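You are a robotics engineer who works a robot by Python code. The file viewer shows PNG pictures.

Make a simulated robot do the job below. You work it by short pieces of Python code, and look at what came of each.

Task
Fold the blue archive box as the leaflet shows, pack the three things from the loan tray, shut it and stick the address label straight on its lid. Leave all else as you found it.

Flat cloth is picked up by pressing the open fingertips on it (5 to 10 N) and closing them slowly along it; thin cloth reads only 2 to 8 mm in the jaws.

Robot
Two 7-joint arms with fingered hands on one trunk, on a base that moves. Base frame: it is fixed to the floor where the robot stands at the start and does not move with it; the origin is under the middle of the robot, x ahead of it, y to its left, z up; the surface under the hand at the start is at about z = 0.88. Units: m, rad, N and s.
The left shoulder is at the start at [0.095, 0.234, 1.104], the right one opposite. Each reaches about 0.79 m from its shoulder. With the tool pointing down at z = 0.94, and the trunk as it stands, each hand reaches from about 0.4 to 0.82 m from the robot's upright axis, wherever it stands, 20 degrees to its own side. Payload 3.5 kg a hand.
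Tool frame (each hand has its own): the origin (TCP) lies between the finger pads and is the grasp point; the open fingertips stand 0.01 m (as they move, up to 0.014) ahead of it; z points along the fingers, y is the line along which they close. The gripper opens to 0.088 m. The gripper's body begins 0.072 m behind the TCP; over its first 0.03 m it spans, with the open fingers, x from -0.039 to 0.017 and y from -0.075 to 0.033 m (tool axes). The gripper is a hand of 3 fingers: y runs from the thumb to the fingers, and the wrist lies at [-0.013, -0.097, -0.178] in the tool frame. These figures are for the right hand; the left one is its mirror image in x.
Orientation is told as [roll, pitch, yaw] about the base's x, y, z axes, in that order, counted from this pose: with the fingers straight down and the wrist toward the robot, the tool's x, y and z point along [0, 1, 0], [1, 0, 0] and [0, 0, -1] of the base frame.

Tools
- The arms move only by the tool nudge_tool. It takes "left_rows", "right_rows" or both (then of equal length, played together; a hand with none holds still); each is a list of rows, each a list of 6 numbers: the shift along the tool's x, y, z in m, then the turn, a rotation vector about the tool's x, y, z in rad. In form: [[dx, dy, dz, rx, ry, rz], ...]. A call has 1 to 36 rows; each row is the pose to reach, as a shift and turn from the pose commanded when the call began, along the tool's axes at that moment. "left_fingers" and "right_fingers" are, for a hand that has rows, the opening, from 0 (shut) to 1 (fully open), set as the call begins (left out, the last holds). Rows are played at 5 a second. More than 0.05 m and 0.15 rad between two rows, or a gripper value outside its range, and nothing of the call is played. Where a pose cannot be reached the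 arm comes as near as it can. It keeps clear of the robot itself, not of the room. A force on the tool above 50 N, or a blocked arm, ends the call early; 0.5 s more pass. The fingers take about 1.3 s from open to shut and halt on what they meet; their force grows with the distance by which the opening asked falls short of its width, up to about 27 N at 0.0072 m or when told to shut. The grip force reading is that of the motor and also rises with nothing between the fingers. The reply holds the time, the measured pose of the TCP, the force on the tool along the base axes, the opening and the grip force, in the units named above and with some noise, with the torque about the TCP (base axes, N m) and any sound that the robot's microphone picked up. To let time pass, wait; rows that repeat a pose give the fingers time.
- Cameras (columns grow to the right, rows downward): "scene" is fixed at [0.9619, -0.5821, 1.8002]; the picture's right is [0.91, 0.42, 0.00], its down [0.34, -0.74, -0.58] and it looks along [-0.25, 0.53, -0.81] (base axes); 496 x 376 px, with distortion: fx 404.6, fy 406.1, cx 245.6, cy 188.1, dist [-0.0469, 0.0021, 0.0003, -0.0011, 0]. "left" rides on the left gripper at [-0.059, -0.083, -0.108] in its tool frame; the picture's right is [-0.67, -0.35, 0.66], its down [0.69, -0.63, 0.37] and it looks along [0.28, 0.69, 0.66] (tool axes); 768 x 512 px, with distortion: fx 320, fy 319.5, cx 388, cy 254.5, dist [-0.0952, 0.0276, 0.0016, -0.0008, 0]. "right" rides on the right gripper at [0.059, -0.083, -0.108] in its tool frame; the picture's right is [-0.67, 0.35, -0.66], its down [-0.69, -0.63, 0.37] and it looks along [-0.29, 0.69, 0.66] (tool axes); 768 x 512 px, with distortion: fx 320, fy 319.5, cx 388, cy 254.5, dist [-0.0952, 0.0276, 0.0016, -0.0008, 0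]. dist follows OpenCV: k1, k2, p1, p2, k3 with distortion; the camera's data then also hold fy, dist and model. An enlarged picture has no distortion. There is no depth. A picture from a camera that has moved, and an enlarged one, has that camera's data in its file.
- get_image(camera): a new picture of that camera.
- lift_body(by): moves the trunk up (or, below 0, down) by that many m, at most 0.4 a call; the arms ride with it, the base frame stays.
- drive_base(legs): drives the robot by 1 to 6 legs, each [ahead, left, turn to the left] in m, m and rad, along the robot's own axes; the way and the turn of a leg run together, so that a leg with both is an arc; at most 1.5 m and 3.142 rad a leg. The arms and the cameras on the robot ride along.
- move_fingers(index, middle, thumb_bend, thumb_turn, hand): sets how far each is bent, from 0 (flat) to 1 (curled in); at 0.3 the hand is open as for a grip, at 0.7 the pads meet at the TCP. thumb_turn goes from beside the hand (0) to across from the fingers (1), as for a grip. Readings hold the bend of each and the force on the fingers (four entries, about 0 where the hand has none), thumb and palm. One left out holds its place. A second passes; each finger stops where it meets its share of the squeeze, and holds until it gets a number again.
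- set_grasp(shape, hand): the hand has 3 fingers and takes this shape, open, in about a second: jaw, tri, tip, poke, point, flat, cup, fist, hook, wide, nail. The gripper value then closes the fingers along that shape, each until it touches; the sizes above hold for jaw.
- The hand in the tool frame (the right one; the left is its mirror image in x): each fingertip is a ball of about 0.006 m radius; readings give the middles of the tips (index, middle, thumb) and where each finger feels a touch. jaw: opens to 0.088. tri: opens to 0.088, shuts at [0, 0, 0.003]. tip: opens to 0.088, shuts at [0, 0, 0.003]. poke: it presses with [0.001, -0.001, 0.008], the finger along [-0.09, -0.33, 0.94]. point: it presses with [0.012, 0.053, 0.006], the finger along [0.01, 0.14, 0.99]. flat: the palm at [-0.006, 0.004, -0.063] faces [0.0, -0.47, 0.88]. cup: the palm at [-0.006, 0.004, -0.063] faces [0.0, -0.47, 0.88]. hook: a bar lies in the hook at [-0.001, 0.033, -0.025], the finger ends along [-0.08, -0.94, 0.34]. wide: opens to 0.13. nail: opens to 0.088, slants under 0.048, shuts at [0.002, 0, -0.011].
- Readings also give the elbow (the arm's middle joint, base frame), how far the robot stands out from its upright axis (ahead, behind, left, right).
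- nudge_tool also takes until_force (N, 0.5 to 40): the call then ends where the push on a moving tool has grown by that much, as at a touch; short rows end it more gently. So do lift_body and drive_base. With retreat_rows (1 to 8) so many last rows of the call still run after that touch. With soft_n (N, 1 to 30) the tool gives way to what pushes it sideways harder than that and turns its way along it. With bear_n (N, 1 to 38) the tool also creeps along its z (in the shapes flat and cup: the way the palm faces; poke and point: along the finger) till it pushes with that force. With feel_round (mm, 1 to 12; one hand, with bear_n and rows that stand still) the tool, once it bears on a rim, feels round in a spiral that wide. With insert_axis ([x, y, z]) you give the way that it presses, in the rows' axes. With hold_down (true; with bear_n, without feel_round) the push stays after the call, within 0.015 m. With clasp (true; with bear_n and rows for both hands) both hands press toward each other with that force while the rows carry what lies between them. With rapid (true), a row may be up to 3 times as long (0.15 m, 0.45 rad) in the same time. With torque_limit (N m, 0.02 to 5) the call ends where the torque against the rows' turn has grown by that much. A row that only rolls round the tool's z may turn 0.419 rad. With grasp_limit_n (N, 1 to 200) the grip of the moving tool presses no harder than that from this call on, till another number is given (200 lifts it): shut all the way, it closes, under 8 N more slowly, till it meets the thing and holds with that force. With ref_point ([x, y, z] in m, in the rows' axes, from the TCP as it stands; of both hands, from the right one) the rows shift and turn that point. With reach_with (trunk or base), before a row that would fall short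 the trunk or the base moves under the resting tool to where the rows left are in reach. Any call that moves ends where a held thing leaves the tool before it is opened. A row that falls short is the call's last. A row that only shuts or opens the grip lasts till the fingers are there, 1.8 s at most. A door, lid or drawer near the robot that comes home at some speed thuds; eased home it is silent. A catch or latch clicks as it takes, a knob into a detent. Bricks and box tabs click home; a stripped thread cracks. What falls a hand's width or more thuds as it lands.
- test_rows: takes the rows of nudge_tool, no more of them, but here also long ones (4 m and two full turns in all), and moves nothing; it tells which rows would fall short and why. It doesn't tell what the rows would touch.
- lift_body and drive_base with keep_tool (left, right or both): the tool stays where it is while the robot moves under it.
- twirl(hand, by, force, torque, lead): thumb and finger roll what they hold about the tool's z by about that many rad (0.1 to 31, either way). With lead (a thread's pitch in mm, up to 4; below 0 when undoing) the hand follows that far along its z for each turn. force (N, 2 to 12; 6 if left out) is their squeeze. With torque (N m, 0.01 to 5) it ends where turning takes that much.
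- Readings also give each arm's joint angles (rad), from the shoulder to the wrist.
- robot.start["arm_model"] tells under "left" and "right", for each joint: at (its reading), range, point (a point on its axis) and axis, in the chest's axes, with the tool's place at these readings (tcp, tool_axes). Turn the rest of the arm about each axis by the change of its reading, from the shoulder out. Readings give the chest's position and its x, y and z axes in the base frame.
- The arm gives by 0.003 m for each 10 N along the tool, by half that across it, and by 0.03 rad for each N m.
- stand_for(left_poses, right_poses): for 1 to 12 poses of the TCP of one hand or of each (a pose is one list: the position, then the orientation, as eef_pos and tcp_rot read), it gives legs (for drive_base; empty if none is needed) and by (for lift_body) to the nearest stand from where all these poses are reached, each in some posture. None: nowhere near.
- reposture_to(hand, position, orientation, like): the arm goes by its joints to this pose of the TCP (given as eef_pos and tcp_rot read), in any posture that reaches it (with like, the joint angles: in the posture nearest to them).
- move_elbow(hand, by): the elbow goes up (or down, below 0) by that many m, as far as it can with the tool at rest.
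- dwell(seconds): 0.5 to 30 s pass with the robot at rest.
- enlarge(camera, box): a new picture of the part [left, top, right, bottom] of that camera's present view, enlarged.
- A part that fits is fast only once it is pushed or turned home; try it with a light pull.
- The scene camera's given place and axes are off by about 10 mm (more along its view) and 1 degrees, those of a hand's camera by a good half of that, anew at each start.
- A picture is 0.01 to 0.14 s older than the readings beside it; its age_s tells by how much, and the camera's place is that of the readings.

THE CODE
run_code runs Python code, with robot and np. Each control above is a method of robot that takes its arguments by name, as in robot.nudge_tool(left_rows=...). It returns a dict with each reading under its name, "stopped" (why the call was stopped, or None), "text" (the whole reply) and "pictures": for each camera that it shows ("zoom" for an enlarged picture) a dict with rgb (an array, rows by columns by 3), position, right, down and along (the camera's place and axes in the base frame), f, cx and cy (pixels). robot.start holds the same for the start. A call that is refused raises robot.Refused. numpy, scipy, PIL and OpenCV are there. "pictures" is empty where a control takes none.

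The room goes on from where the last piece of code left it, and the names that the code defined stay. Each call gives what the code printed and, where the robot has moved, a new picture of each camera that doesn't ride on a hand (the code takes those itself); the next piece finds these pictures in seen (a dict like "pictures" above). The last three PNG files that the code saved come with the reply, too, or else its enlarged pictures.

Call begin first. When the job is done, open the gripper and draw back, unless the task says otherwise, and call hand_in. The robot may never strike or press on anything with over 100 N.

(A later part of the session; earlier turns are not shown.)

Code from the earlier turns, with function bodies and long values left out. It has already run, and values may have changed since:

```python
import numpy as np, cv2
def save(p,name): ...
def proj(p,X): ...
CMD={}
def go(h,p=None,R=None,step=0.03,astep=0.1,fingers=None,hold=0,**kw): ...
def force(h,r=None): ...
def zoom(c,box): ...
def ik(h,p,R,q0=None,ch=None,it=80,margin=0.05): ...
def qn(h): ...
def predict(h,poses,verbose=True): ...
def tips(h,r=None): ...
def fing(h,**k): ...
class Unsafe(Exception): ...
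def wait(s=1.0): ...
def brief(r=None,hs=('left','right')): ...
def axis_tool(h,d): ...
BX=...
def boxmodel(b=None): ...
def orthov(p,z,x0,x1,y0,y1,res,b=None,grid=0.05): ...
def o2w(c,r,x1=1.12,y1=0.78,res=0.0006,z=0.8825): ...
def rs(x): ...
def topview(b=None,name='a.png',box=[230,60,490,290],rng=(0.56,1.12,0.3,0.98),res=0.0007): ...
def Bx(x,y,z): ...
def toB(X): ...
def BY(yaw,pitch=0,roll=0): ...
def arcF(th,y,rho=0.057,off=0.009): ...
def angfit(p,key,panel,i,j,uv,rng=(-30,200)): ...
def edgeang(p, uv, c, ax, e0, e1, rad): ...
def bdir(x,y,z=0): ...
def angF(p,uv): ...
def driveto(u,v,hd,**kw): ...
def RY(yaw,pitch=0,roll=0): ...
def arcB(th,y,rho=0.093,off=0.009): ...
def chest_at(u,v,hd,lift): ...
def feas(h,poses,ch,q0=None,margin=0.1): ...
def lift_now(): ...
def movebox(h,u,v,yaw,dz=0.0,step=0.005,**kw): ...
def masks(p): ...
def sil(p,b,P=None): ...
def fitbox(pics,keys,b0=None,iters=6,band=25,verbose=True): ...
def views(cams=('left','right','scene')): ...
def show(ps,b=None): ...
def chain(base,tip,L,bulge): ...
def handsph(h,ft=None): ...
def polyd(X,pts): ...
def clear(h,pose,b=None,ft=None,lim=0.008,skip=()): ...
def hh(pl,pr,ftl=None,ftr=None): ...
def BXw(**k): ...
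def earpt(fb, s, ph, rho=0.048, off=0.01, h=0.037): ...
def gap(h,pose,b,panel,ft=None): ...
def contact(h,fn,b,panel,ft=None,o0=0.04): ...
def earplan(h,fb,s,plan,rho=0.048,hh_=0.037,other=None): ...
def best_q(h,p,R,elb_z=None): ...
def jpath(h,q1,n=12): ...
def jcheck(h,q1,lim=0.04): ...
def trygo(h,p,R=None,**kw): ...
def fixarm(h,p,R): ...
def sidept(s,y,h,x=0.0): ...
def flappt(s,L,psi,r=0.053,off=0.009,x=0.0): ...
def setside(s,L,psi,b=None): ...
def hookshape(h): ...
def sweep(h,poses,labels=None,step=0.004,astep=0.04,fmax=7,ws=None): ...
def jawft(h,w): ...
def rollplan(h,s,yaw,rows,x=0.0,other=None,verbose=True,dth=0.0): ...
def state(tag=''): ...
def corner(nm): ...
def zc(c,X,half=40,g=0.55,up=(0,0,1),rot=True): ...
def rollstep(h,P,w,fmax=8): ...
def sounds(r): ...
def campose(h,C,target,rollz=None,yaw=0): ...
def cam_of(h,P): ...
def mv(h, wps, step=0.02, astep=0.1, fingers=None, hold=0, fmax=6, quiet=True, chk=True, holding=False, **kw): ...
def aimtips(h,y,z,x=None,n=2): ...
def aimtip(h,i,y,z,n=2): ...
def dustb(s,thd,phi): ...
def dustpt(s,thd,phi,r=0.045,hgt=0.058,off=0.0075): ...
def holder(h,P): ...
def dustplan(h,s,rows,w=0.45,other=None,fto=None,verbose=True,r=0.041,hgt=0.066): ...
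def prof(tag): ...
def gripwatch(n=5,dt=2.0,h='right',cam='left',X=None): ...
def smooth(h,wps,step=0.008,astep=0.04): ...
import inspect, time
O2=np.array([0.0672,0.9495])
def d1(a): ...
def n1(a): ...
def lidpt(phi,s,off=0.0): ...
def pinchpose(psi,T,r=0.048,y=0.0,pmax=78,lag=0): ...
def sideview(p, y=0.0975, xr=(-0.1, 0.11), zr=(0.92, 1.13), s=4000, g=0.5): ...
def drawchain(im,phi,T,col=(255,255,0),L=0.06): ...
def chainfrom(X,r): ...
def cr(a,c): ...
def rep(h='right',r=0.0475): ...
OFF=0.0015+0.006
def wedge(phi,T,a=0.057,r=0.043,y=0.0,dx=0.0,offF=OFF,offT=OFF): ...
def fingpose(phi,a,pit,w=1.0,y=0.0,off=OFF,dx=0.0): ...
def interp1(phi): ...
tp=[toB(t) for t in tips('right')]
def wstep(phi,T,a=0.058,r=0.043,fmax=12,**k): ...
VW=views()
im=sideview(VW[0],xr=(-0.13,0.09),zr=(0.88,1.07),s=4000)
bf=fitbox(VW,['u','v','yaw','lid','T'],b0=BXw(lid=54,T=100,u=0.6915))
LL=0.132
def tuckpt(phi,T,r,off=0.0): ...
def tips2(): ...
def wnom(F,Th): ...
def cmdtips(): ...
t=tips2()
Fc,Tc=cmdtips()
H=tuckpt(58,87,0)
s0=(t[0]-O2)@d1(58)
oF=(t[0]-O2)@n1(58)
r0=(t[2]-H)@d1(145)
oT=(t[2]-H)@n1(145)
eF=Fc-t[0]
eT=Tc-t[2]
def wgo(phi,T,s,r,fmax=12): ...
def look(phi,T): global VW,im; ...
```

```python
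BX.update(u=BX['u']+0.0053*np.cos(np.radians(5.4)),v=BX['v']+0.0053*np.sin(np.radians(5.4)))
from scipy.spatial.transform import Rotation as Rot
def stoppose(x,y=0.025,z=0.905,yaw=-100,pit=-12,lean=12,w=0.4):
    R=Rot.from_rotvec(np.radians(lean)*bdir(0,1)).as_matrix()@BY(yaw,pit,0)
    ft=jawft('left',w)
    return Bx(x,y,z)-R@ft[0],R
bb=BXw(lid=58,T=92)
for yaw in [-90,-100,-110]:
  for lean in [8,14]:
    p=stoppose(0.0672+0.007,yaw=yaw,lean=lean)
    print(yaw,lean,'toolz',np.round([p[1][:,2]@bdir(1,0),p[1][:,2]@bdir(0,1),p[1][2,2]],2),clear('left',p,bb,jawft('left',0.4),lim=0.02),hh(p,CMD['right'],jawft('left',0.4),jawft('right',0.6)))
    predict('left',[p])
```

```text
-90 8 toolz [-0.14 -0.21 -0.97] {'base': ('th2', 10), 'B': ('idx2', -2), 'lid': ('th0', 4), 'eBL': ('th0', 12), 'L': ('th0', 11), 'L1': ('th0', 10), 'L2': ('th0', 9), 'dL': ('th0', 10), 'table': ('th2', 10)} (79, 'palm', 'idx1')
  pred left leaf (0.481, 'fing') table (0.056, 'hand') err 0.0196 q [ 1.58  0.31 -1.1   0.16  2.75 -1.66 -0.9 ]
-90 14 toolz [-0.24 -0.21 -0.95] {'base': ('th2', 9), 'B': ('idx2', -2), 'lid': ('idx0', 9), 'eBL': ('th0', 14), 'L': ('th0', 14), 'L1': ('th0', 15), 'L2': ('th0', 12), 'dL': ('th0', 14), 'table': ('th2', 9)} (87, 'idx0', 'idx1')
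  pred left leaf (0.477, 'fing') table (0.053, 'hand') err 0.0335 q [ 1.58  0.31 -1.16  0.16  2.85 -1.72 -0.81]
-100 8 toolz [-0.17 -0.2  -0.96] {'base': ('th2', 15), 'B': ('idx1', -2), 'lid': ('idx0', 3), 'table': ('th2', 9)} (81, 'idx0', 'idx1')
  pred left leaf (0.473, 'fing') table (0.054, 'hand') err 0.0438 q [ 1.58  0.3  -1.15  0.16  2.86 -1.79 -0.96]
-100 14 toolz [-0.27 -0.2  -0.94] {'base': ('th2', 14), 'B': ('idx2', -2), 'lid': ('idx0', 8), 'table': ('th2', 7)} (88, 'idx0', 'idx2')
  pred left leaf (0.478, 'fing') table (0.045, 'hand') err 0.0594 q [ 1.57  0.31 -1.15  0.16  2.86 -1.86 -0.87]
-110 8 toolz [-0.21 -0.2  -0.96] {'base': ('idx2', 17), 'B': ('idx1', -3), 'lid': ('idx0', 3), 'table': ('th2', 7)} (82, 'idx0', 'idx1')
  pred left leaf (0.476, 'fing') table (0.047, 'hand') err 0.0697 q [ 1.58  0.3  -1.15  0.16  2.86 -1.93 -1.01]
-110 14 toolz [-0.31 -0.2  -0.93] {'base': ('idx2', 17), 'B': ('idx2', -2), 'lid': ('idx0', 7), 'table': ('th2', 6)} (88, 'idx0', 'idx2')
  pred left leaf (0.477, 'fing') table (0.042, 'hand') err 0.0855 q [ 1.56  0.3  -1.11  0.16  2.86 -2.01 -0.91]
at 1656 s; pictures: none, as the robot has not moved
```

```python
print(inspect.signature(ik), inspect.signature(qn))
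res=[]
rng=np.random.default_rng(0)
t0=time.time()
pR2=wnom(lidpt(68,0.08,0.006),tuckpt(68,104,0.038,0.006))
for i in range(500):
    yaw=rng.uniform(-90,-40); pit=rng.uniform(-35,5); lean=rng.uniform(-5,25); y=rng.uniform(0.0,0.075); z=rng.uniform(0.905,0.935); w=rng.choice([0.0,0.3,1.0])
    R=Rot.from_rotvec(np.radians(lean)*bdir(0,1)).as_matrix()@BY(yaw,pit,0)
    ft=jawft('left',w); xs=[(R@f)@bdir(1,0) for f in ft[:2]]; k=int(np.argmin(xs))
    p=(Bx(0.0672+0.009,y,z)-R@ft[k],R)
    c=clear('left',p,bb,ft,lim=0.03)
    bad=[v[1] for kk,v in c.items() if not (kk in('B','eBL','base','lid','dL') and v[0] in('idx2','mid2'))]
    m=min(bad+[30]); mb=min([v[1] for v in c.values()]+[30])
    if m<4 or mb<-1: continue
    hd=min(hh(p,CMD['right'],ft,jawft('right',0.6))[0],hh(p,pR2[:2],ft,jawft('right',0.6))[0])
    if hd<15: continue
    wr=p[0]+R@np.array([0.013,-0.097,-0.178])
    cam=toB(p[0]+R@np.array([-0.059,-0.083,-0.108]))
    res.append((round(wr[0],3),m,hd,round(yaw),round(pit),round(lean),round(y,3),round(z,3),w,cam.round(3),p))
    if time.time()-t0>60: break
res.sort(key=lambda x:x[0])
for r_ in res[:25]: print(r_[:-1])
```

```text
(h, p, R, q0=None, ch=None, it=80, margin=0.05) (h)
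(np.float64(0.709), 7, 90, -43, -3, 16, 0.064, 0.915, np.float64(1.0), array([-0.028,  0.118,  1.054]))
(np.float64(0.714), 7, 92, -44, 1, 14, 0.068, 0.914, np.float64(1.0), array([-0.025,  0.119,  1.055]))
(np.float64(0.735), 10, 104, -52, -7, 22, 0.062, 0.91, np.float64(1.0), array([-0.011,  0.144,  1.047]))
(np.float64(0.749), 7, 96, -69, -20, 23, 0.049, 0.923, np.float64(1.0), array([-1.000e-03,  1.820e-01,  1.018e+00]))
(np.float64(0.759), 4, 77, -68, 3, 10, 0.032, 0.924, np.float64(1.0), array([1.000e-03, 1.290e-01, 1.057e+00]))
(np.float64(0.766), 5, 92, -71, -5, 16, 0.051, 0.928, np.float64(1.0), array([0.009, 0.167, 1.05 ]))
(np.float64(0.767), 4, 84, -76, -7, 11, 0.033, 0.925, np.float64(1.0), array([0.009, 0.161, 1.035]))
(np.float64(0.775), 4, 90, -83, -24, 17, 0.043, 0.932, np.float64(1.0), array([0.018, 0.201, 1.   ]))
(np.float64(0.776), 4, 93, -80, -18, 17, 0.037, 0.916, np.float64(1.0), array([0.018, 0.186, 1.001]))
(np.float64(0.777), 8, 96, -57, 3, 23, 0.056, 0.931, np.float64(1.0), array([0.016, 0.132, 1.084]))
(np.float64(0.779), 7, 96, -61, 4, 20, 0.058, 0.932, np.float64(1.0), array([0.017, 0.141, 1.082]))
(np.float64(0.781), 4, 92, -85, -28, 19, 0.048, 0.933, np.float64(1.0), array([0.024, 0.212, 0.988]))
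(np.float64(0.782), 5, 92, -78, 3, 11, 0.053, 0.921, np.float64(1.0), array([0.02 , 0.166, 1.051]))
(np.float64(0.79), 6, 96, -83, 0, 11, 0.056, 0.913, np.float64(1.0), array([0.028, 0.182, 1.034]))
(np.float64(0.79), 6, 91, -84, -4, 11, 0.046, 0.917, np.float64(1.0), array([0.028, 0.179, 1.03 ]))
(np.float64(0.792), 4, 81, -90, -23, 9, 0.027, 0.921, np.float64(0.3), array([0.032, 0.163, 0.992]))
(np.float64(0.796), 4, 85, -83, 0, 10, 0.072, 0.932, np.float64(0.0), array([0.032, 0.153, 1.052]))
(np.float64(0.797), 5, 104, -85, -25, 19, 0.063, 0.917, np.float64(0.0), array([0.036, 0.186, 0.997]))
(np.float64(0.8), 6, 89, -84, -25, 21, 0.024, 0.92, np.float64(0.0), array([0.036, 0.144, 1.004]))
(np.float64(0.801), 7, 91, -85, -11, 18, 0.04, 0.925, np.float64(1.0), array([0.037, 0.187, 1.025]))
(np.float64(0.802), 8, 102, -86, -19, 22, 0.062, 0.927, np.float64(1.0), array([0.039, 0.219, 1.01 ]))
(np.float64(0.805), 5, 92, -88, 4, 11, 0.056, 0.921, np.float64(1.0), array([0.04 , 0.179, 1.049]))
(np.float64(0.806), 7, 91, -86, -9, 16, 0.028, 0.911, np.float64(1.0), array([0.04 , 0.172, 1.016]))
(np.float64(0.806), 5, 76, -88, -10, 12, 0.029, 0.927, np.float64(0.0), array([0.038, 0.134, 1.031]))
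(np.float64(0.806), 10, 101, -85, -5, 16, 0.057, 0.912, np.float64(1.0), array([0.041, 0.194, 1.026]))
at 1656 s; pictures: none, as the robot has not moved
```

```python
def stoppose(x,y,z,yaw,pit,lean,w=1.0):
    R=Rot.from_rotvec(np.radians(lean)*bdir(0,1)).as_matrix()@BY(yaw,pit,0)
    ft=jawft('left',w); xs=[(R@f)@bdir(1,0) for f in ft[:2]]; k=int(np.argmin(xs))
    return (Bx(x,y,z)-R@ft[k],R)
ftl=jawft('left',1.0)
for (y,z,yaw,pit,lean) in [(0.035,0.92,-70,-10,18),(0.03,0.92,-72,-8,16),(0.03,0.92,-68,-5,16),(0.025,0.92,-70,-2,14),(0.035,0.915,-72,-12,20)]:
    p=stoppose(0.0672+0.008,y,z,yaw,pit,lean)
    print((y,z,yaw,pit,lean),clear('left',p,bb,ftl,lim=0.015),hh(p,CMD['right'],ftl,jawft('right',0.6)),toB(p[0]+p[1]@np.array([-0.059,-0.083,-0.108])).round(3))
    predict('left',[p])
```

```text
(0.035, 0.92, -70, -10, 18) {'B': ('idx2', -1), 'lid': ('idx1', 6), 'eBL': ('th1', 9), 'L': ('th1', 9), 'L1': ('th1', 10)} (90, 'idx0', 'idx2') [0.005 0.158 1.034]
  pred left leaf (0.515, 'fing') table (0.073, 'hand') err 0.0001 q [ 1.42  0.55 -0.85  0.72  2.28 -1.51 -0.27]
(0.03, 0.92, -72, -8, 16) {'B': ('idx2', -1), 'lid': ('idx1', 6), 'eBL': ('th1', 5), 'L': ('th1', 4), 'L1': ('th1', 5), 'L2': ('th1', 14), 'dL': ('th1', 12)} (87, 'idx0', 'idx1') [0.007 0.153 1.035]
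  pred left leaf (0.51, 'fing') table (0.075, 'hand') err 0.0002 q [ 1.45  0.52 -0.85  0.67  2.28 -1.54 -0.31]
(0.03, 0.92, -68, -5, 16) {'B': ('idx2', -1), 'lid': ('idx1', 6), 'eBL': ('th1', 3), 'L': ('th1', 2), 'L1': ('th1', 3), 'L2': ('th1', 11), 'dL': ('th1', 9)} (85, 'idx0', 'idx1') [0.003 0.141 1.044]
  pred left leaf (0.51, 'fing') table (0.08, 'hand') err 0.0002 q [ 1.47  0.54 -0.9   0.73  2.23 -1.52 -0.19]
(0.025, 0.92, -70, -2, 14) {'B': ('idx2', -1), 'lid': ('th1', 4), 'eBL': ('th1', -1), 'L': ('th1', -2), 'L1': ('th1', -2), 'L2': ('th1', 7), 'dL': ('th1', 4)} (80, 'palm', 'idx1') [0.006 0.135 1.047]
  pred left leaf (0.506, 'fing') table (0.082, 'hand') err 0.0 q [ 1.51  0.5  -0.91  0.65  2.23 -1.57 -0.24]
(0.035, 0.915, -72, -12, 20) {'B': ('idx2', -1), 'lid': ('idx1', 8), 'eBL': ('th2', 10), 'L': ('th0', 9), 'L1': ('th0', 10)} (94, 'idx0', 'idx2') [0.01  0.164 1.025]
  pred left leaf (0.516, 'fing') table (0.065, 'hand') err 0.0002 q [ 1.43  0.51 -0.83  0.61  2.34 -1.55 -0.34]
at 1656 s; pictures: none, as the robot has not moved
```

```python
SP=dict(y=0.035,z=0.92,yaw=-70,pit=-10,lean=18)
w1=stoppose(0.0672+0.020,0.17,0.935,-72,-12,14); w2=stoppose(0.0672+0.020,0.09,0.925,-70,-10,18); w3=stoppose(0.0672+0.017,**SP)
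ps=[CMD['left'],w1,w2,w3]
for a_,b_ in zip(ps[:-1],ps[1:]):
    for t_ in np.linspace(0,1,5)[1:]:
        Ri=Rot.from_rotvec(t_*Rot.from_matrix(b_[1]@a_[1].T).as_rotvec()).as_matrix()@a_[1]
        print(clear('left',(a_[0]+(b_[0]-a_[0])*t_,Ri),bb,ftl,lim=0.012),end=' ')
    print()
predict('left',ps[1:])
mv('left',[w1],fingers=1.0); mv('left',[w2]); mv('left',[w3],step=0.01)
brief(); print(np.round([toB(x) for x in tips('left')],4))
VW=views(); show(VW,bb)
```

```text
{} {} {} {} 
{} {} {'B': ('idx2', 11), 'L': ('idx2', 12)} {'B': ('idx2', 11)} 
{'B': ('idx2', 10)} {'B': ('idx2', 9)} {'B': ('idx2', 9)} {'B': ('idx2', 8), 'eBL': ('th1', 9), 'L': ('th1', 9), 'L1': ('th1', 10)} 
  pred left leaf (0.519, 'fing') table (0.073, 'hand') err 0.0002 q [ 1.46  0.51 -0.84  0.6   2.3  -1.54 -0.32]
  l p [0.7638 0.65   0.9189] rpy [-16.7  -3.7 -62.6] F [0.8 2.2 1.8] w 0.0858 ff [0.0, 0.0, 2.4, 0.1]  touch [None, None, [0.7535, 0.682, 0.9497]]
  r p [0.6656 0.5569 0.9982] rpy [  0.1 -10.9   5.6] F [-1.2 -0.3  1.1] w 0.0525 ff [0.3, 0.2, 2.2, 0.1]  touch [[0.6919, 0.5646, 0.9963], None, [0.6354, 0.5535, 0.9862]]
[[0.0861 0.0354 0.9213]
 [0.0987 0.0398 0.9158]
 [0.0534 0.1302 0.9142]]
at 1661 s; pictures: scene, a.png, b.png, c.png
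```

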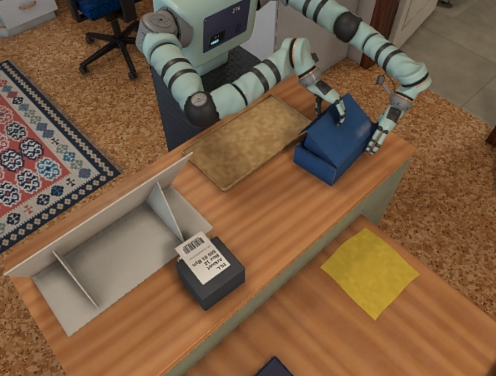

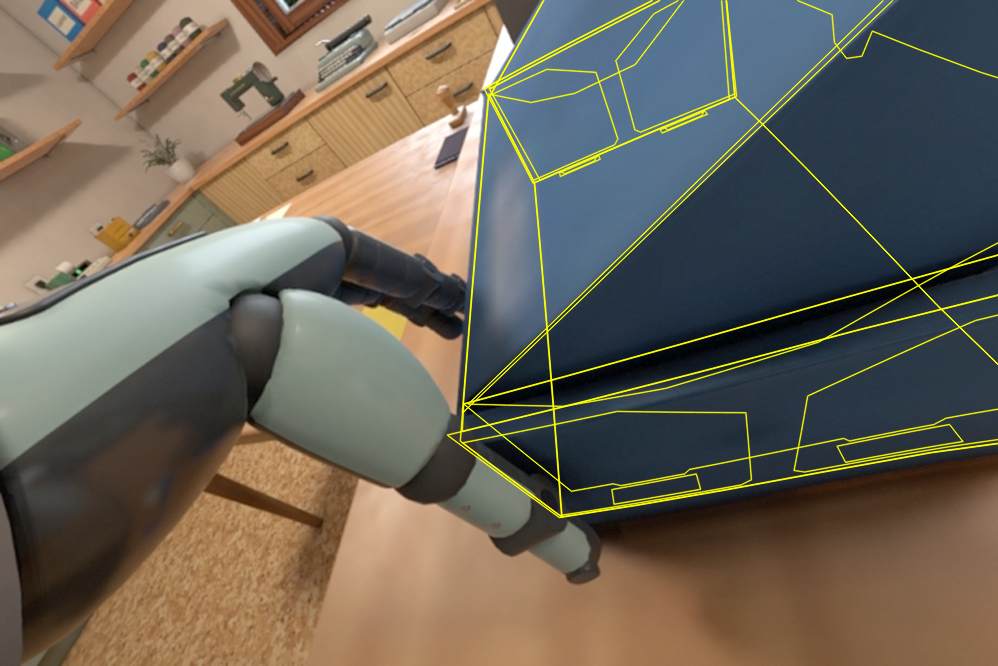

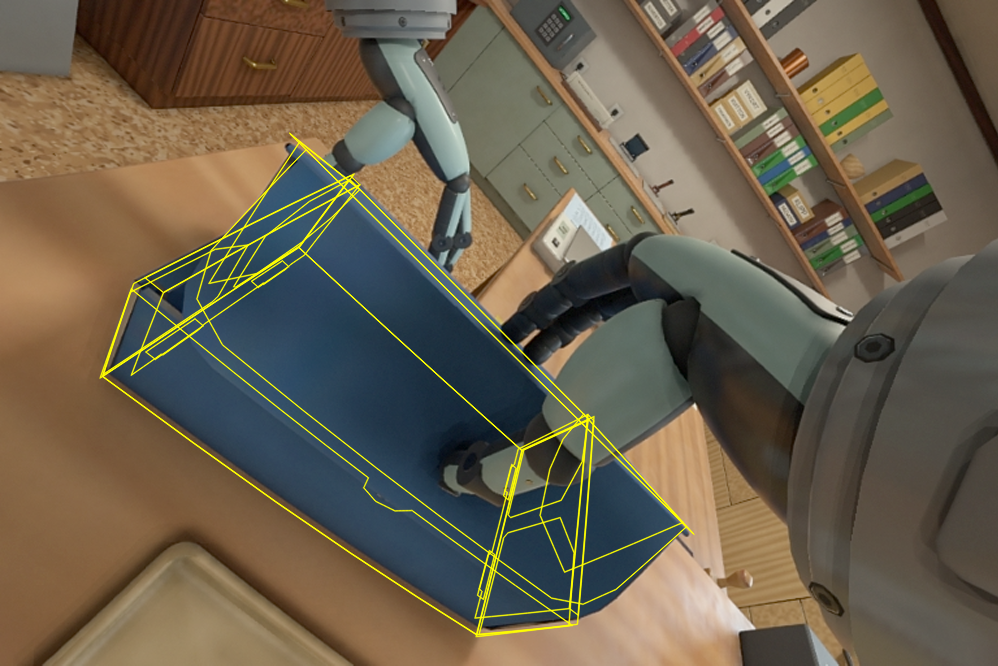

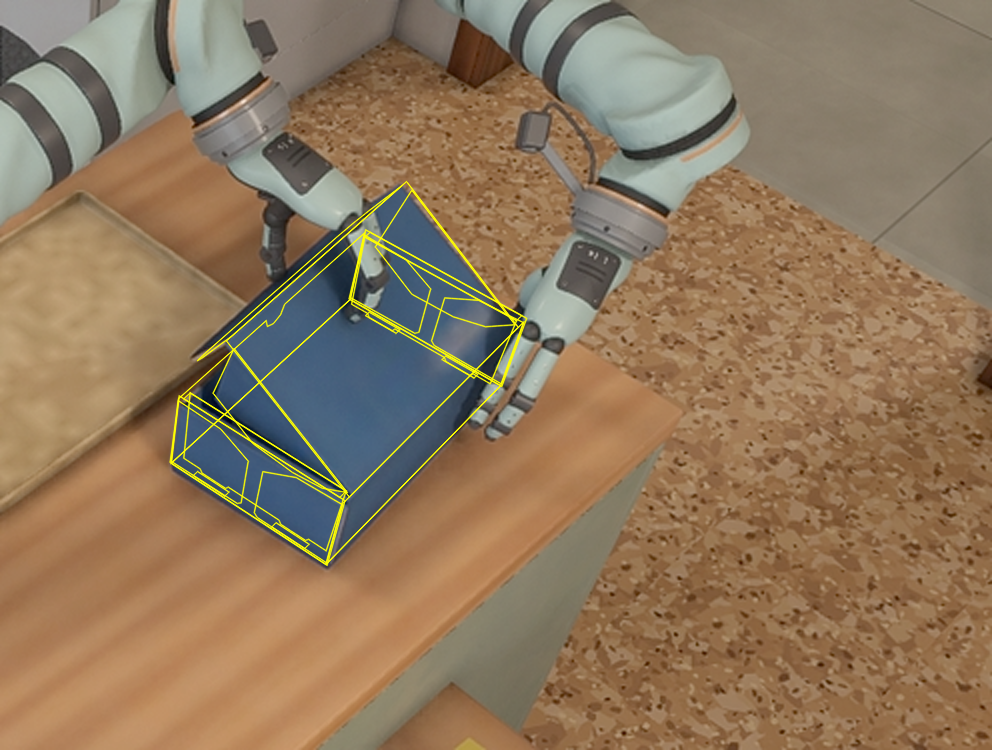

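```python
r=fing('left',thumb_bend=0.18); brief(r,('left',))
SP['y']=0.037
for x in np.arange(0.015,0.000,-0.0015):
    r=mv('left',[stoppose(0.0672+x,**SP)],step=0.003,hold=1)
    ff=r['left_finger forces']; t=[toB(q) for q in tips('left')]
    print(round(x,4),ff,t[0].round(4))
    if max(ff[:2])>0.35 or ff[-2]>1: break
brief()
```

```text
l p [0.7649 0.6481 0.9181] rpy [-16.6  -3.7 -62.5] F [-0.1  0.6  0. ] w 0.0918 ff [0.0, 0.1, 0.0, 0.0] 
0.015 [0.0, 0.0, 0.1, 0.2, 0.1, 0.0] [0.0856 0.0355 0.9195]
0.0135 [0.1, 0.0, 0.0, 0.0, 0.0, 0.1] [0.0821 0.0348 0.9194]
0.012 [0.0, 0.0, 0.0, 0.1, 0.1, 0.1] [0.082  0.0366 0.9206]
0.0105 [0.0, 0.0, 0.1, 0.0, 0.0, 0.1] [0.0809 0.0359 0.9211]
0.009 [0.0, 0.1, 0.1, 0.0, 0.0, 0.0] [0.0775 0.0368 0.9201]
0.0075 [0.3, 0.0, 0.1, 0.0, 0.1, 0.0] [0.0757 0.0364 0.9202]
0.006 [1.0, 0.0, 0.0, 0.0, 0.1, 0.0] [0.0752 0.036  0.9205]
  l p [0.7528 0.6495 0.9181] rpy [-16.6  -3.7 -62.5] F [0.8 0.4 0.5] w 0.0922 ff [1.0, 0.0, 0.1, 0.0]  touch [[0.7657, 0.603, 0.9208], None, None]
  r p [0.6652 0.5553 0.9977] rpy [  0.2 -10.9   5.6] F [-1.6 -0.1  2. ] w 0.0525 ff [0.3, 0.1, 2.1, 0.0]  touch [None, None, [0.6343, 0.5512, 0.9855]]
at 1666 s; pictures: scene
```

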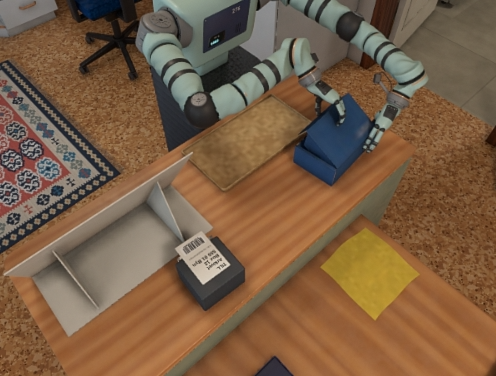

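```python
BX.update(u=BX['u']+0.001*np.cos(np.radians(5.4)),v=BX['v']+0.001*np.sin(np.radians(5.4)))
def est(t=None,oF=0.0057,oT=0.0057):
    t=tips2() if t is None else t
    ph=[]
    for k in (0,1):
        X=t[k]-O2; ph.append(np.degrees(np.arctan2(-X[0],X[1])+np.arcsin(oF/np.linalg.norm(X))))
    phi=max(ph); H=tuckpt(phi,0,0); X=t[2]-H
    th=np.degrees(np.arctan2(-X[0],X[1])+np.arcsin(oT/np.linalg.norm(X)))%360
    return round(phi,1),round(th-phi,1),round((t[0]-O2)@d1(phi),4),round(X@d1(th),4)
t=tips2(); print(t.round(4),est(t))
Fc,Tc=cmdtips(); eF=Fc-t[0]; eT=Tc-t[2]; print(eF,eT)
oF=oT=0.0057
phi0,T0,s0,r0=est(t)
def rep2():
    r=wait(0.5); print('   est',est(),'left ff',r['left_finger forces'],'right ff',r['right_finger forces'],'Lidx',toB(tips('left')[0]).round(4))
for T in [T0+6,T0+11]:
    wgo(58,T,s0,min(r0+0.003,0.040)); rep2()
VW=views()
save(zc('right',Bx(-0.066,0.07,0.955),70,up=tuple(bdir(1,0))),'a.png'); save(zc('scene',Bx(-0.06,-0.09,0.965),25),'b.png'); save(VW[1],'c.png')
```

```text
[[-0.0062  0.9999]
 [-0.0041  1.0005]
 [-0.0712  0.9894]] (np.float64(59.2), np.float64(87.5), np.float64(0.0889), np.float64(0.0369))
[2.7e-03 1.0e-04] [ 0.0046 -0.0017]
  r p [0.6646 0.5558 0.9969] rpy [ -0.2 -12.5   5.7] F [-3.2 -0.9  1.5] w 0.0534 ff [0.0, 0.0, 3.2, 0.1]  touch [None, None, [0.6358, 0.5534, 0.9845]]
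  STOPPED: stopped in row 3 (right hand): the held thing left the tool; the commanded pose is now the measured one
(58, np.float64(93.5)) w 0.60 F [-3.6 -0.2  1.9] ff [0.0, 0.0, 0.0, 0.0, 3.9, 0.0] errF [ 3.9 -1.4] errT [ 3.8 -2.7] None []
   est (np.float64(57.5), np.float64(100.5), np.float64(0.0848), np.float64(0.0414)) left ff [1.4, 0.1, 0.0, 0.1, 0.0, 0.0] right ff [0.1, 0.0, 0.1, 0.0, 3.5, 0.0] Lidx [0.0741 0.0349 0.9214]
(58, np.float64(98.5)) w 0.60 F [-2.8 -2.1  1.8] ff [0.0, 0.0, 0.0, 0.0, 3.9, 0.0] errF [5.3 1. ] errT [ 3.1 -1.5] None []
   est (np.float64(55.6), np.float64(105.6), np.float64(0.0853), np.float64(0.0456)) left ff [1.8, 0.1, 0.1, 0.0, 0.0, 0.0] right ff [0.0, 0.0, 0.0, 0.1, 4.0, 0.1] Lidx [0.075  0.035  0.9214]
at 1670 s; pictures: scene, a.png, b.png, c.png
```

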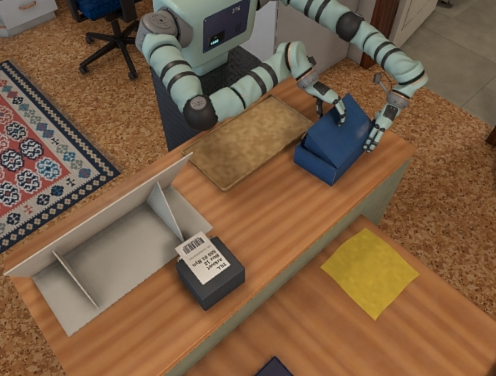

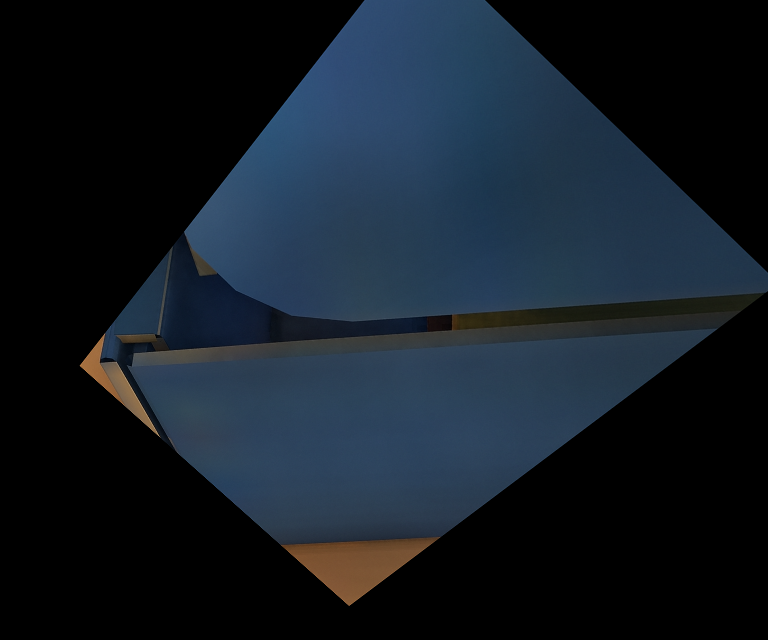

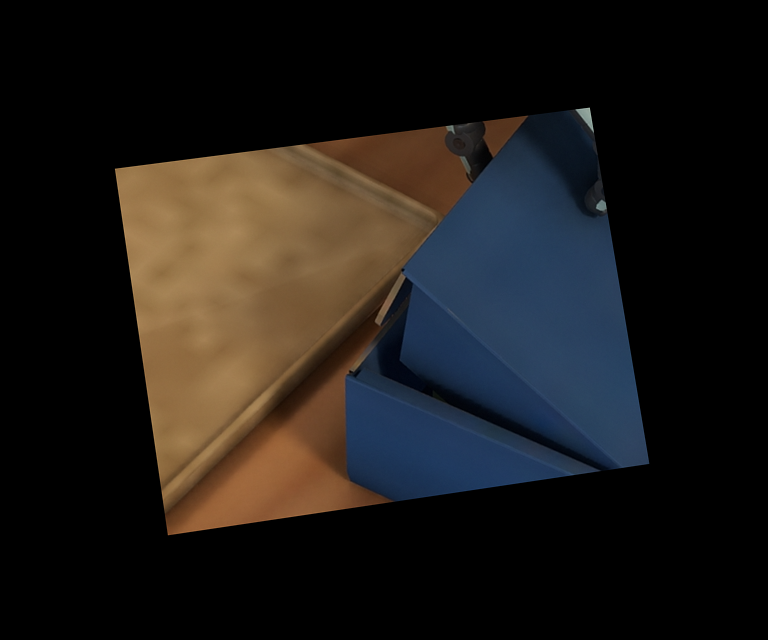

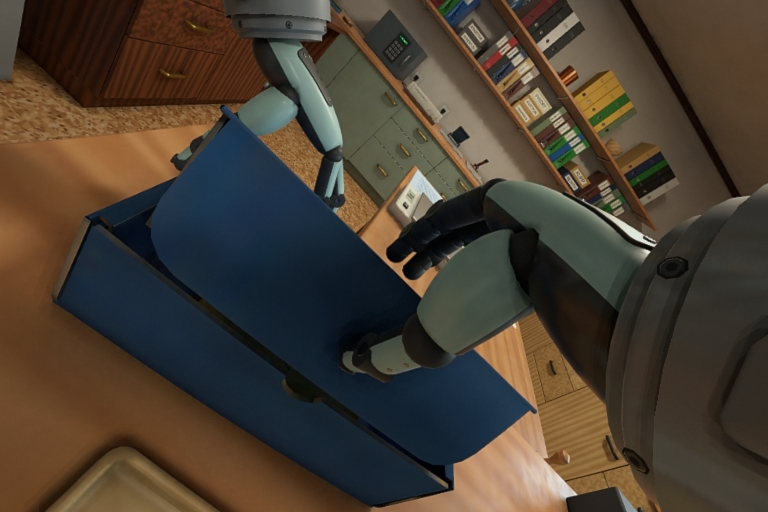

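```python
import cv2
def planview(p,z,xr,yr,s=5000,g=0.5):
    xs=np.arange(xr[1],xr[0],-1/s); ys=np.arange(yr[1],yr[0],-1/s)
    YY,XX=np.meshgrid(ys,xs)
    o=Bx(0,0,z); ex=bdir(1,0); ey=bdir(0,1)
    P=o[None,:]+XX.reshape(-1,1)*ex[None,:]+YY.reshape(-1,1)*ey[None,:]
    uv=np.asarray(proj(p,P)).reshape(XX.shape+(2,)).astype(np.float32)
    im=cv2.remap(p['rgb'],uv[...,0],uv[...,1],cv2.INTER_CUBIC)
    im=(255*(im/255.)**g).astype(np.uint8).copy()
    planview.xs=xs; planview.ys=ys
    for x in np.arange(np.ceil(xr[0]*100)/100,xr[1],0.01):
        r=int(round((xr[1]-x)*s)); cv2.line(im,(0,r),(12,r),(255,255,0),1); cv2.putText(im,'%d'%round(x*1000),(14,r+4),0,0.4,(255,255,0),1)
    return im
pr=VW[1]; cam=toB(pr['position']); print(cam, tips2())
im=planview(pr,0.9505,(-0.09,0.07),(-0.12,0.18),s=4000); save(im,'a.png')
zz=zoom('right',[60,90,400,420]); 
im=planview(zz,0.9505,(-0.085,-0.035),(-0.0,0.125),s=9000); save(im,'b.png')
```

```text
[-0.1557  0.0569  1.0755] [[ 1.0000e-04  1.0024e+00]
 [ 8.0000e-04  1.0019e+00]
 [-6.1800e-02  9.8280e-01]]
at 1670 s; pictures: a.png, b.png
```

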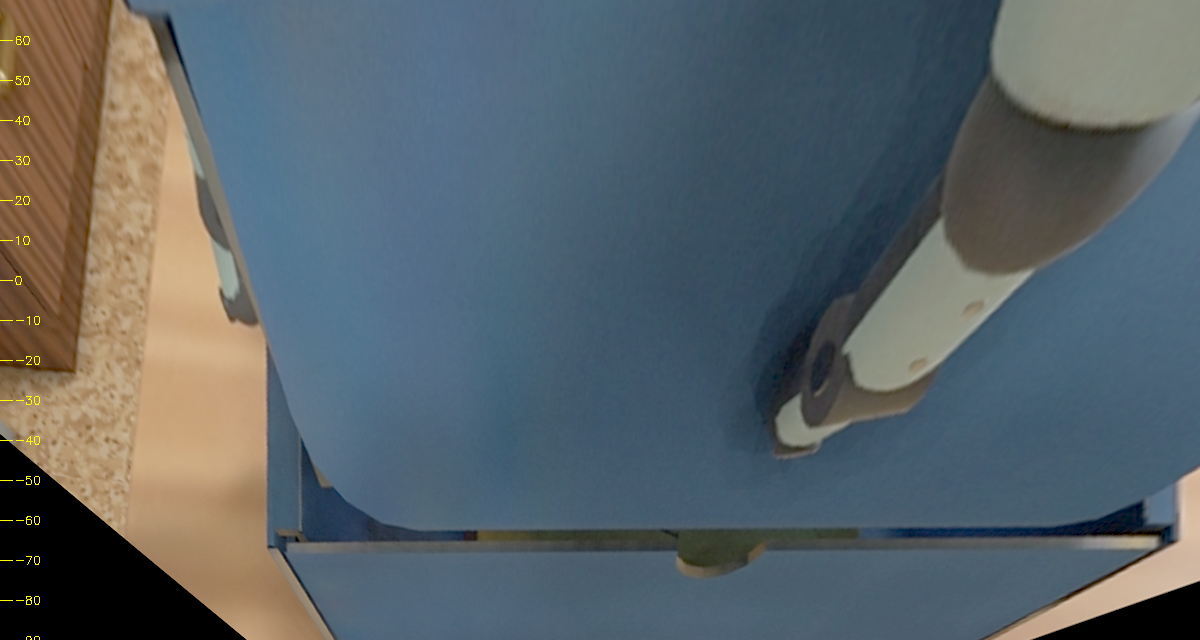

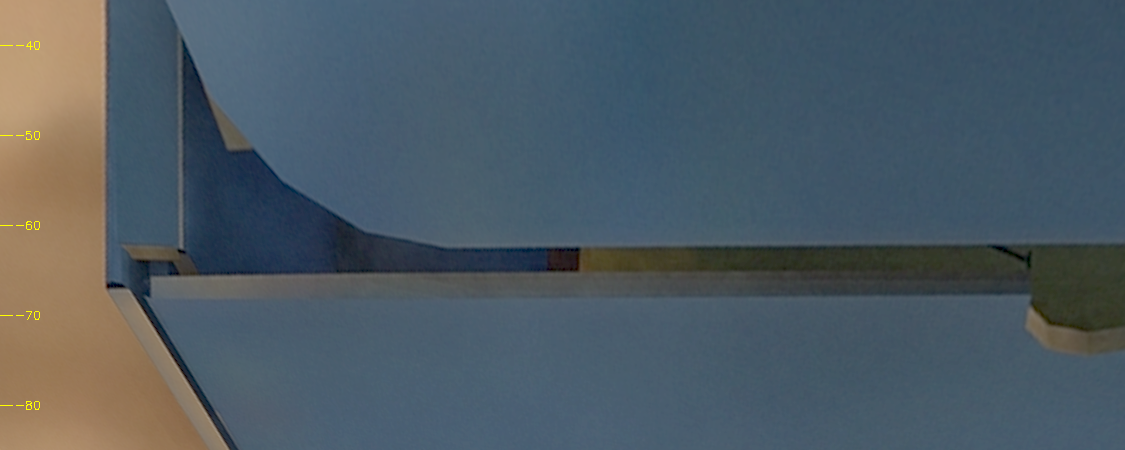

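```python
def wmove(dF,dT,fmax=10):
    Fc,Tc=cmdtips(); t0=tips2()
    p,R,w=wnom(Fc+np.array(dF),Tc+np.array(dT)); setw=abs(w-wstep.w)>0.034
    if not setw: p=p+R[:,1]*0.0443*(wstep.w-w)
    for i in range(3):
        rr=go('right',p,R,step=0.002,astep=0.03,fingers=float(min(w,1)) if setw else None,hold=2,quiet=True)
        if not rr['stopped'] or 'held thing left' not in rr['stopped']: break
    if setw: wstep.w=w
    tt=tips2(); Fo=force('right')
    print('w %.2f'%wstep.w,'F',np.round([Fo@bdir(1,0),Fo@bdir(0,1),Fo[2]],1),'ff',rr['right_finger forces'],'Lff',rr['left_finger forces'][:2],'dF',((tt[0]-t0[0])*1e3).round(1),'dT',((tt[2]-t0[2])*1e3).round(1),'th',tt[2].round(4),rr['stopped'],sounds(rr))
    if rr['stopped'] or np.linalg.norm(Fo)>fmax: raise Unsafe('wmove')
def look2():
    global VW
    VW=views(('right',)); pr=VW[0]; print('cam',toB(pr['position']))
    save(planview(pr,0.9505,(-0.09,0.10),(-0.12,0.19),s=3500),'a.png')
    zz=zoom('right',[50,90,400,420]); save(planview(zz,0.9505,(-0.085,-0.035),(-0.0,0.125),s=9000),'b.png')
wmove((-0.0020,-0.0065),(0.0018,0.0005))
look2()
```

```text
w 0.54 F [-1.9 -1.2  2.9] ff [1.5, 1.5, 0.0, 0.0, 3.1, 0.0] Lff [1.7, 0.1] dF [-5.2 -6.4] dT [0.2 2.3] th [-0.0616  0.9851] None []
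cam [-0.1477  0.0578  1.0845]
at 1672 s; pictures: scene, a.png, b.png
```

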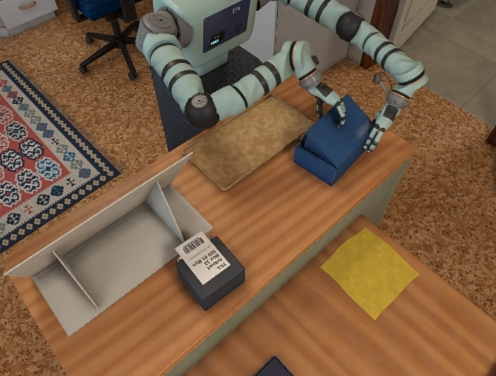

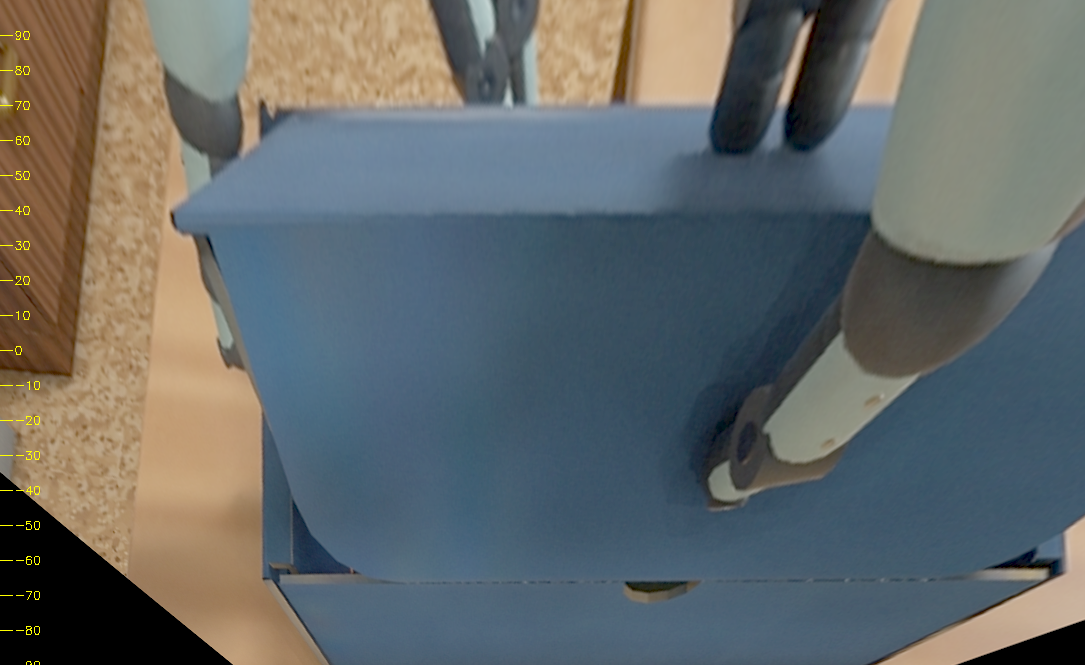

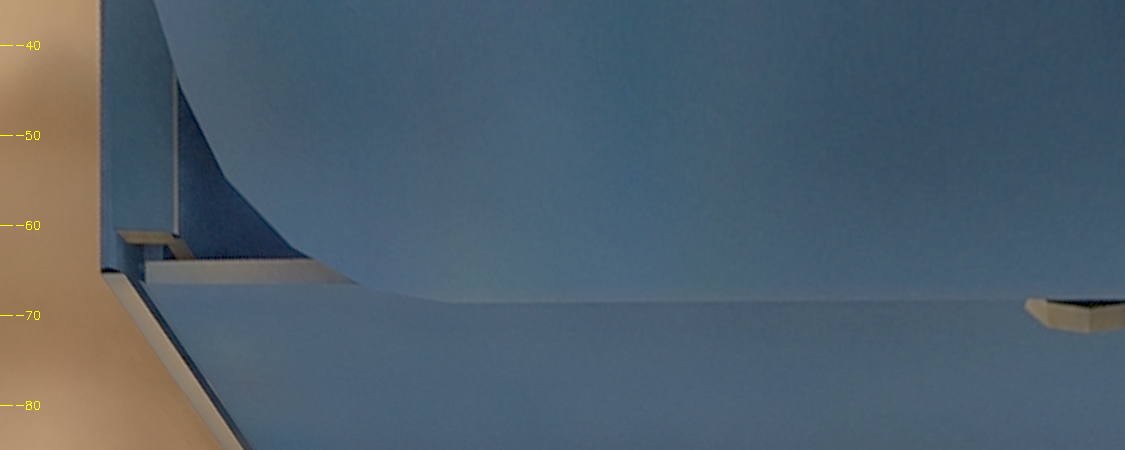

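```python
def tipsm(n=3):
    a=[]
    for i in range(n): wait(0.5); a.append(tips2())
    return np.mean(a,0)
t=tips2(); print(t.round(4))
tF=t[0]+np.array([0.001,0.0022]); tT=t[2]+np.array([0.0062,0.0])
wmove((0.0015,0.0022),(0.0052,0.0))
t=tips2(); print('err',((t[0]-tF)*1e3).round(1),((t[2]-tT)*1e3).round(1))
look2()
```

```text
[[-0.0051  0.996 ]
 [-0.0034  0.9964]
 [-0.0616  0.9851]]
w 0.50 F [-4.3 -0.4  1.3] ff [0.2, 0.0, 0.1, 0.0, 4.5, 0.0] Lff [2.3, 0.0] dF [0.5 1.8] dT [ 2.1 -0.6] th [-0.0595  0.9845] None []
err [-0.5 -0.4] [-4.1 -0.6]
cam [-0.1474  0.0573  1.0802]
at 1673 s; pictures: scene, a.png, b.png
```

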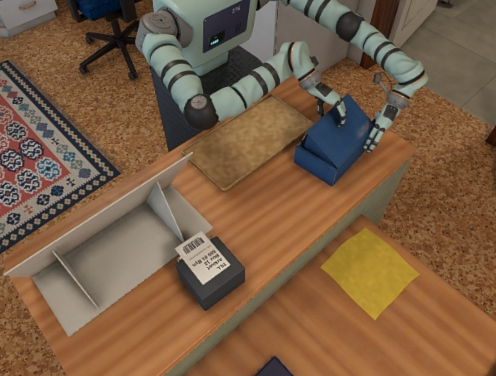

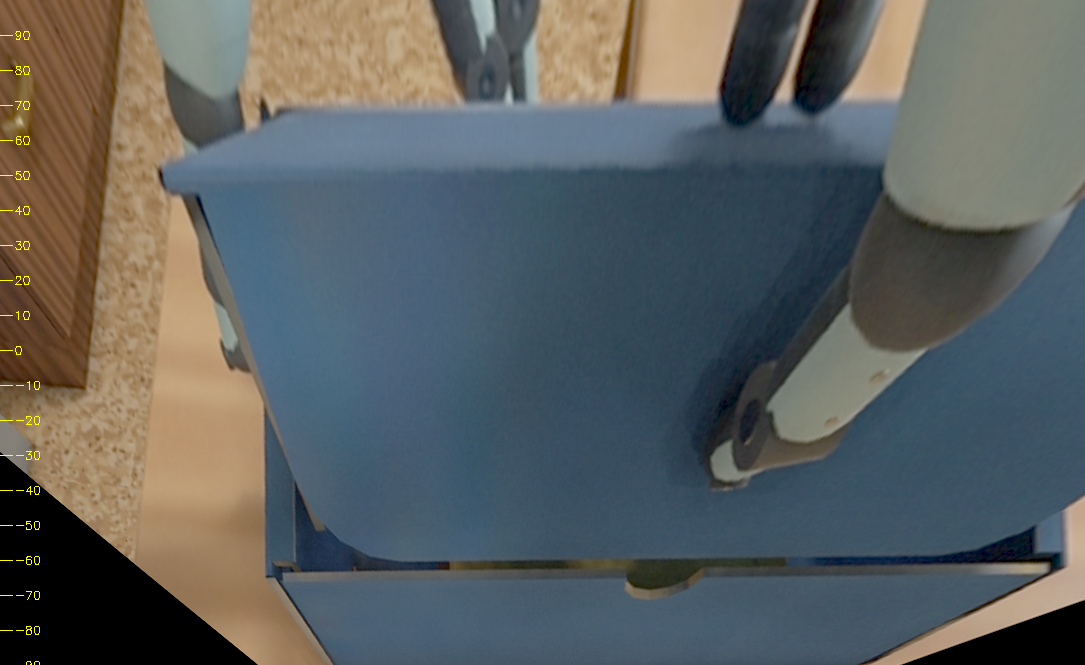

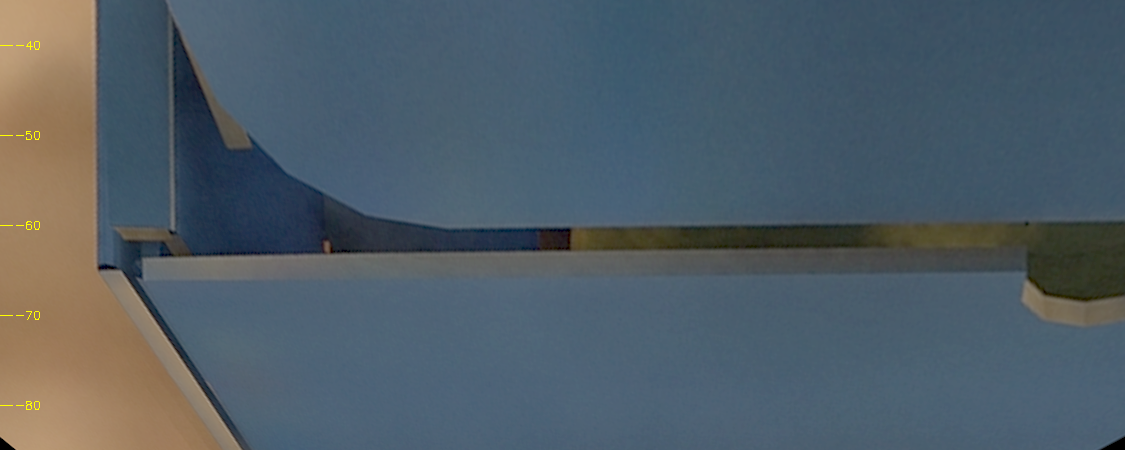

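```python
wmove((0.0,-0.0026),(0.0003,-0.004))
look2()
```

```text
r p [0.6709 0.5578 0.9921] rpy [  0.1 -16.    5.3] F [-3.6 -1.2  2.1] w 0.0461 ff [0.0, 0.0, 4.3, 0.0]  touch [None, None, [0.6459, 0.5545, 0.9807]]
  STOPPED: stopped in row 4 (right hand): the held thing left the tool; the commanded pose is now the measured one
w 0.50 F [-4.1 -0.8  1.4] ff [0.0, 0.1, 0.0, 0.0, 4.9, 0.1] Lff [2.9, 0.1] dF [ 4.5 -2.7] dT [ 6.4 -4.1] th [-0.0531  0.9804] None []
cam [-0.149   0.0579  1.0736]
at 1676 s; pictures: scene, a.png, b.png
```

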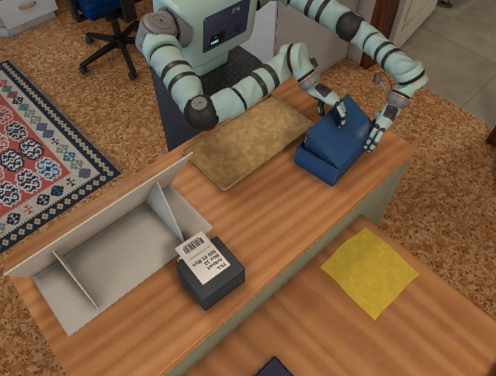

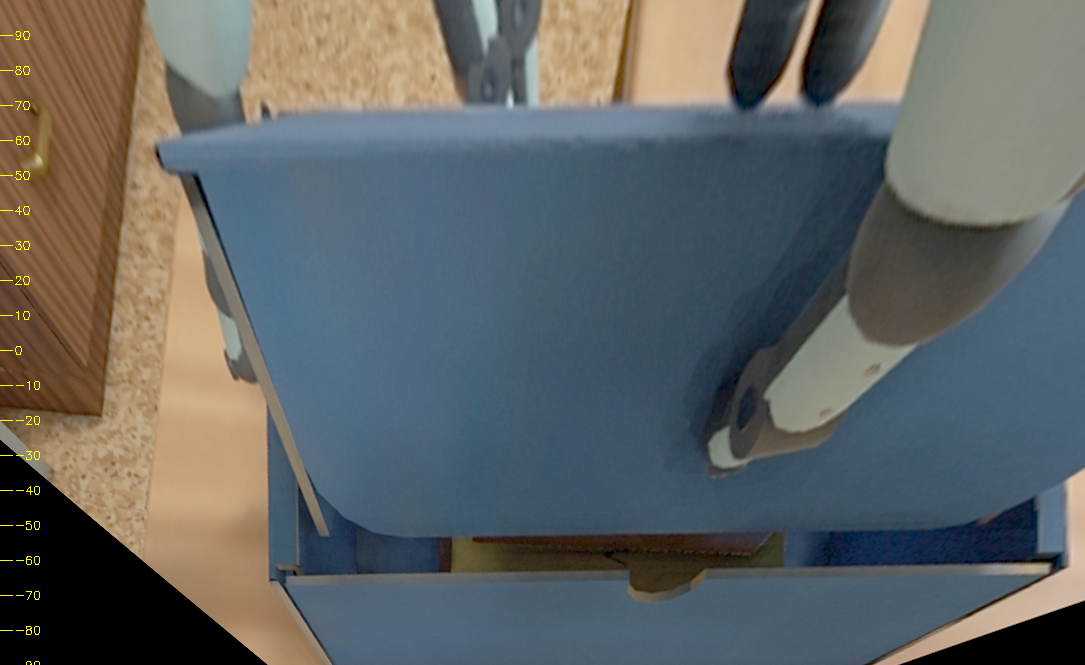

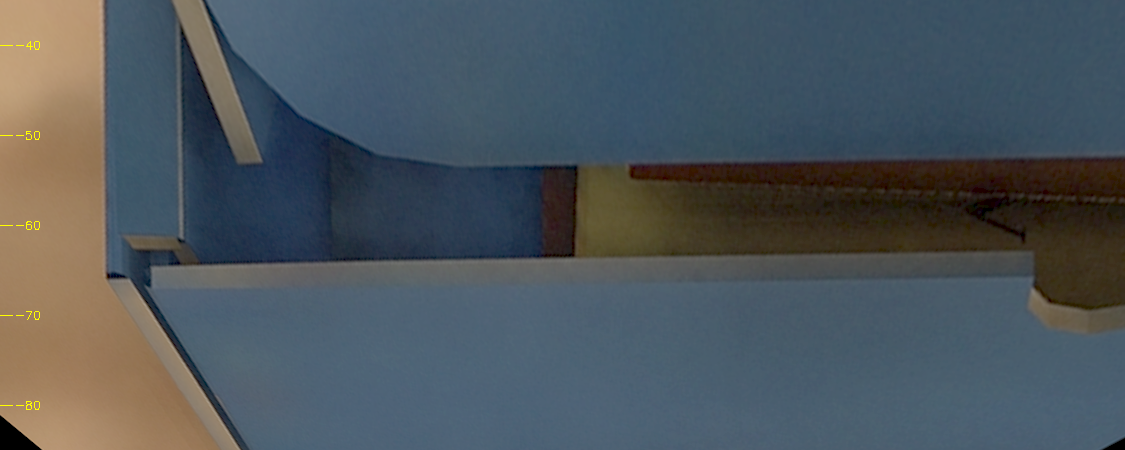

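```python
def wmove(dF,dT,fmax=10):
    Fc,Tc=cmdtips(); t0=tips2()
    p,R,w=wnom(Fc+np.array(dF),Tc+np.array(dT)); setw=abs(w-wstep.w)>0.034
    if not setw: p=p+R[:,1]*0.0443*(wstep.w-w)
    rr=go('right',p,R,step=0.003,astep=0.03,fingers=float(min(w,1)) if setw else None,hold=2,quiet=True)
    if setw: wstep.w=w
    tt=tips2(); Fo=force('right')
    print('w %.2f'%wstep.w,'F',np.round([Fo@bdir(1,0),Fo@bdir(0,1),Fo[2]],1),'ff',rr['right_finger forces'],'Lff',rr['left_finger forces'][:2],'dF',((tt[0]-t0[0])*1e3).round(1),'dT',((tt[2]-t0[2])*1e3).round(1),'th',tt[2].round(4),'idx',tt[0].round(4),rr['stopped'],sounds(rr))
    if (rr['stopped'] and 'held thing' not in rr['stopped']) or np.linalg.norm(Fo)>fmax: raise Unsafe('wmove')
wmove((-0.004,-0.006),(-0.004,-0.005))
wmove((-0.0025,-0.0045),(-0.003,-0.006))
look2()
```

```text
w 0.50 F [-1.7 -1.1  3.1] ff [0.9, 3.5, 0.0, 0.1, 3.2, 0.0] Lff [2.4, 0.0] dF [-2.4 -5.1] dT [-5.3 -3.9] th [-0.0584  0.9765] idx [-0.0025  0.99  ] None []
w 0.50 F [-1.1 -0.6  3. ] ff [0.5, 5.0, 0.0, 0.0, 3.9, 0.0] Lff [2.3, 0.0] dF [-2.7 -4.9] dT [-2.2 -6.3] th [-0.0606  0.9702] idx [-0.0052  0.9851] None []
cam [-0.1563  0.0581  1.0598]
at 1678 s; pictures: scene, a.png, b.png
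```

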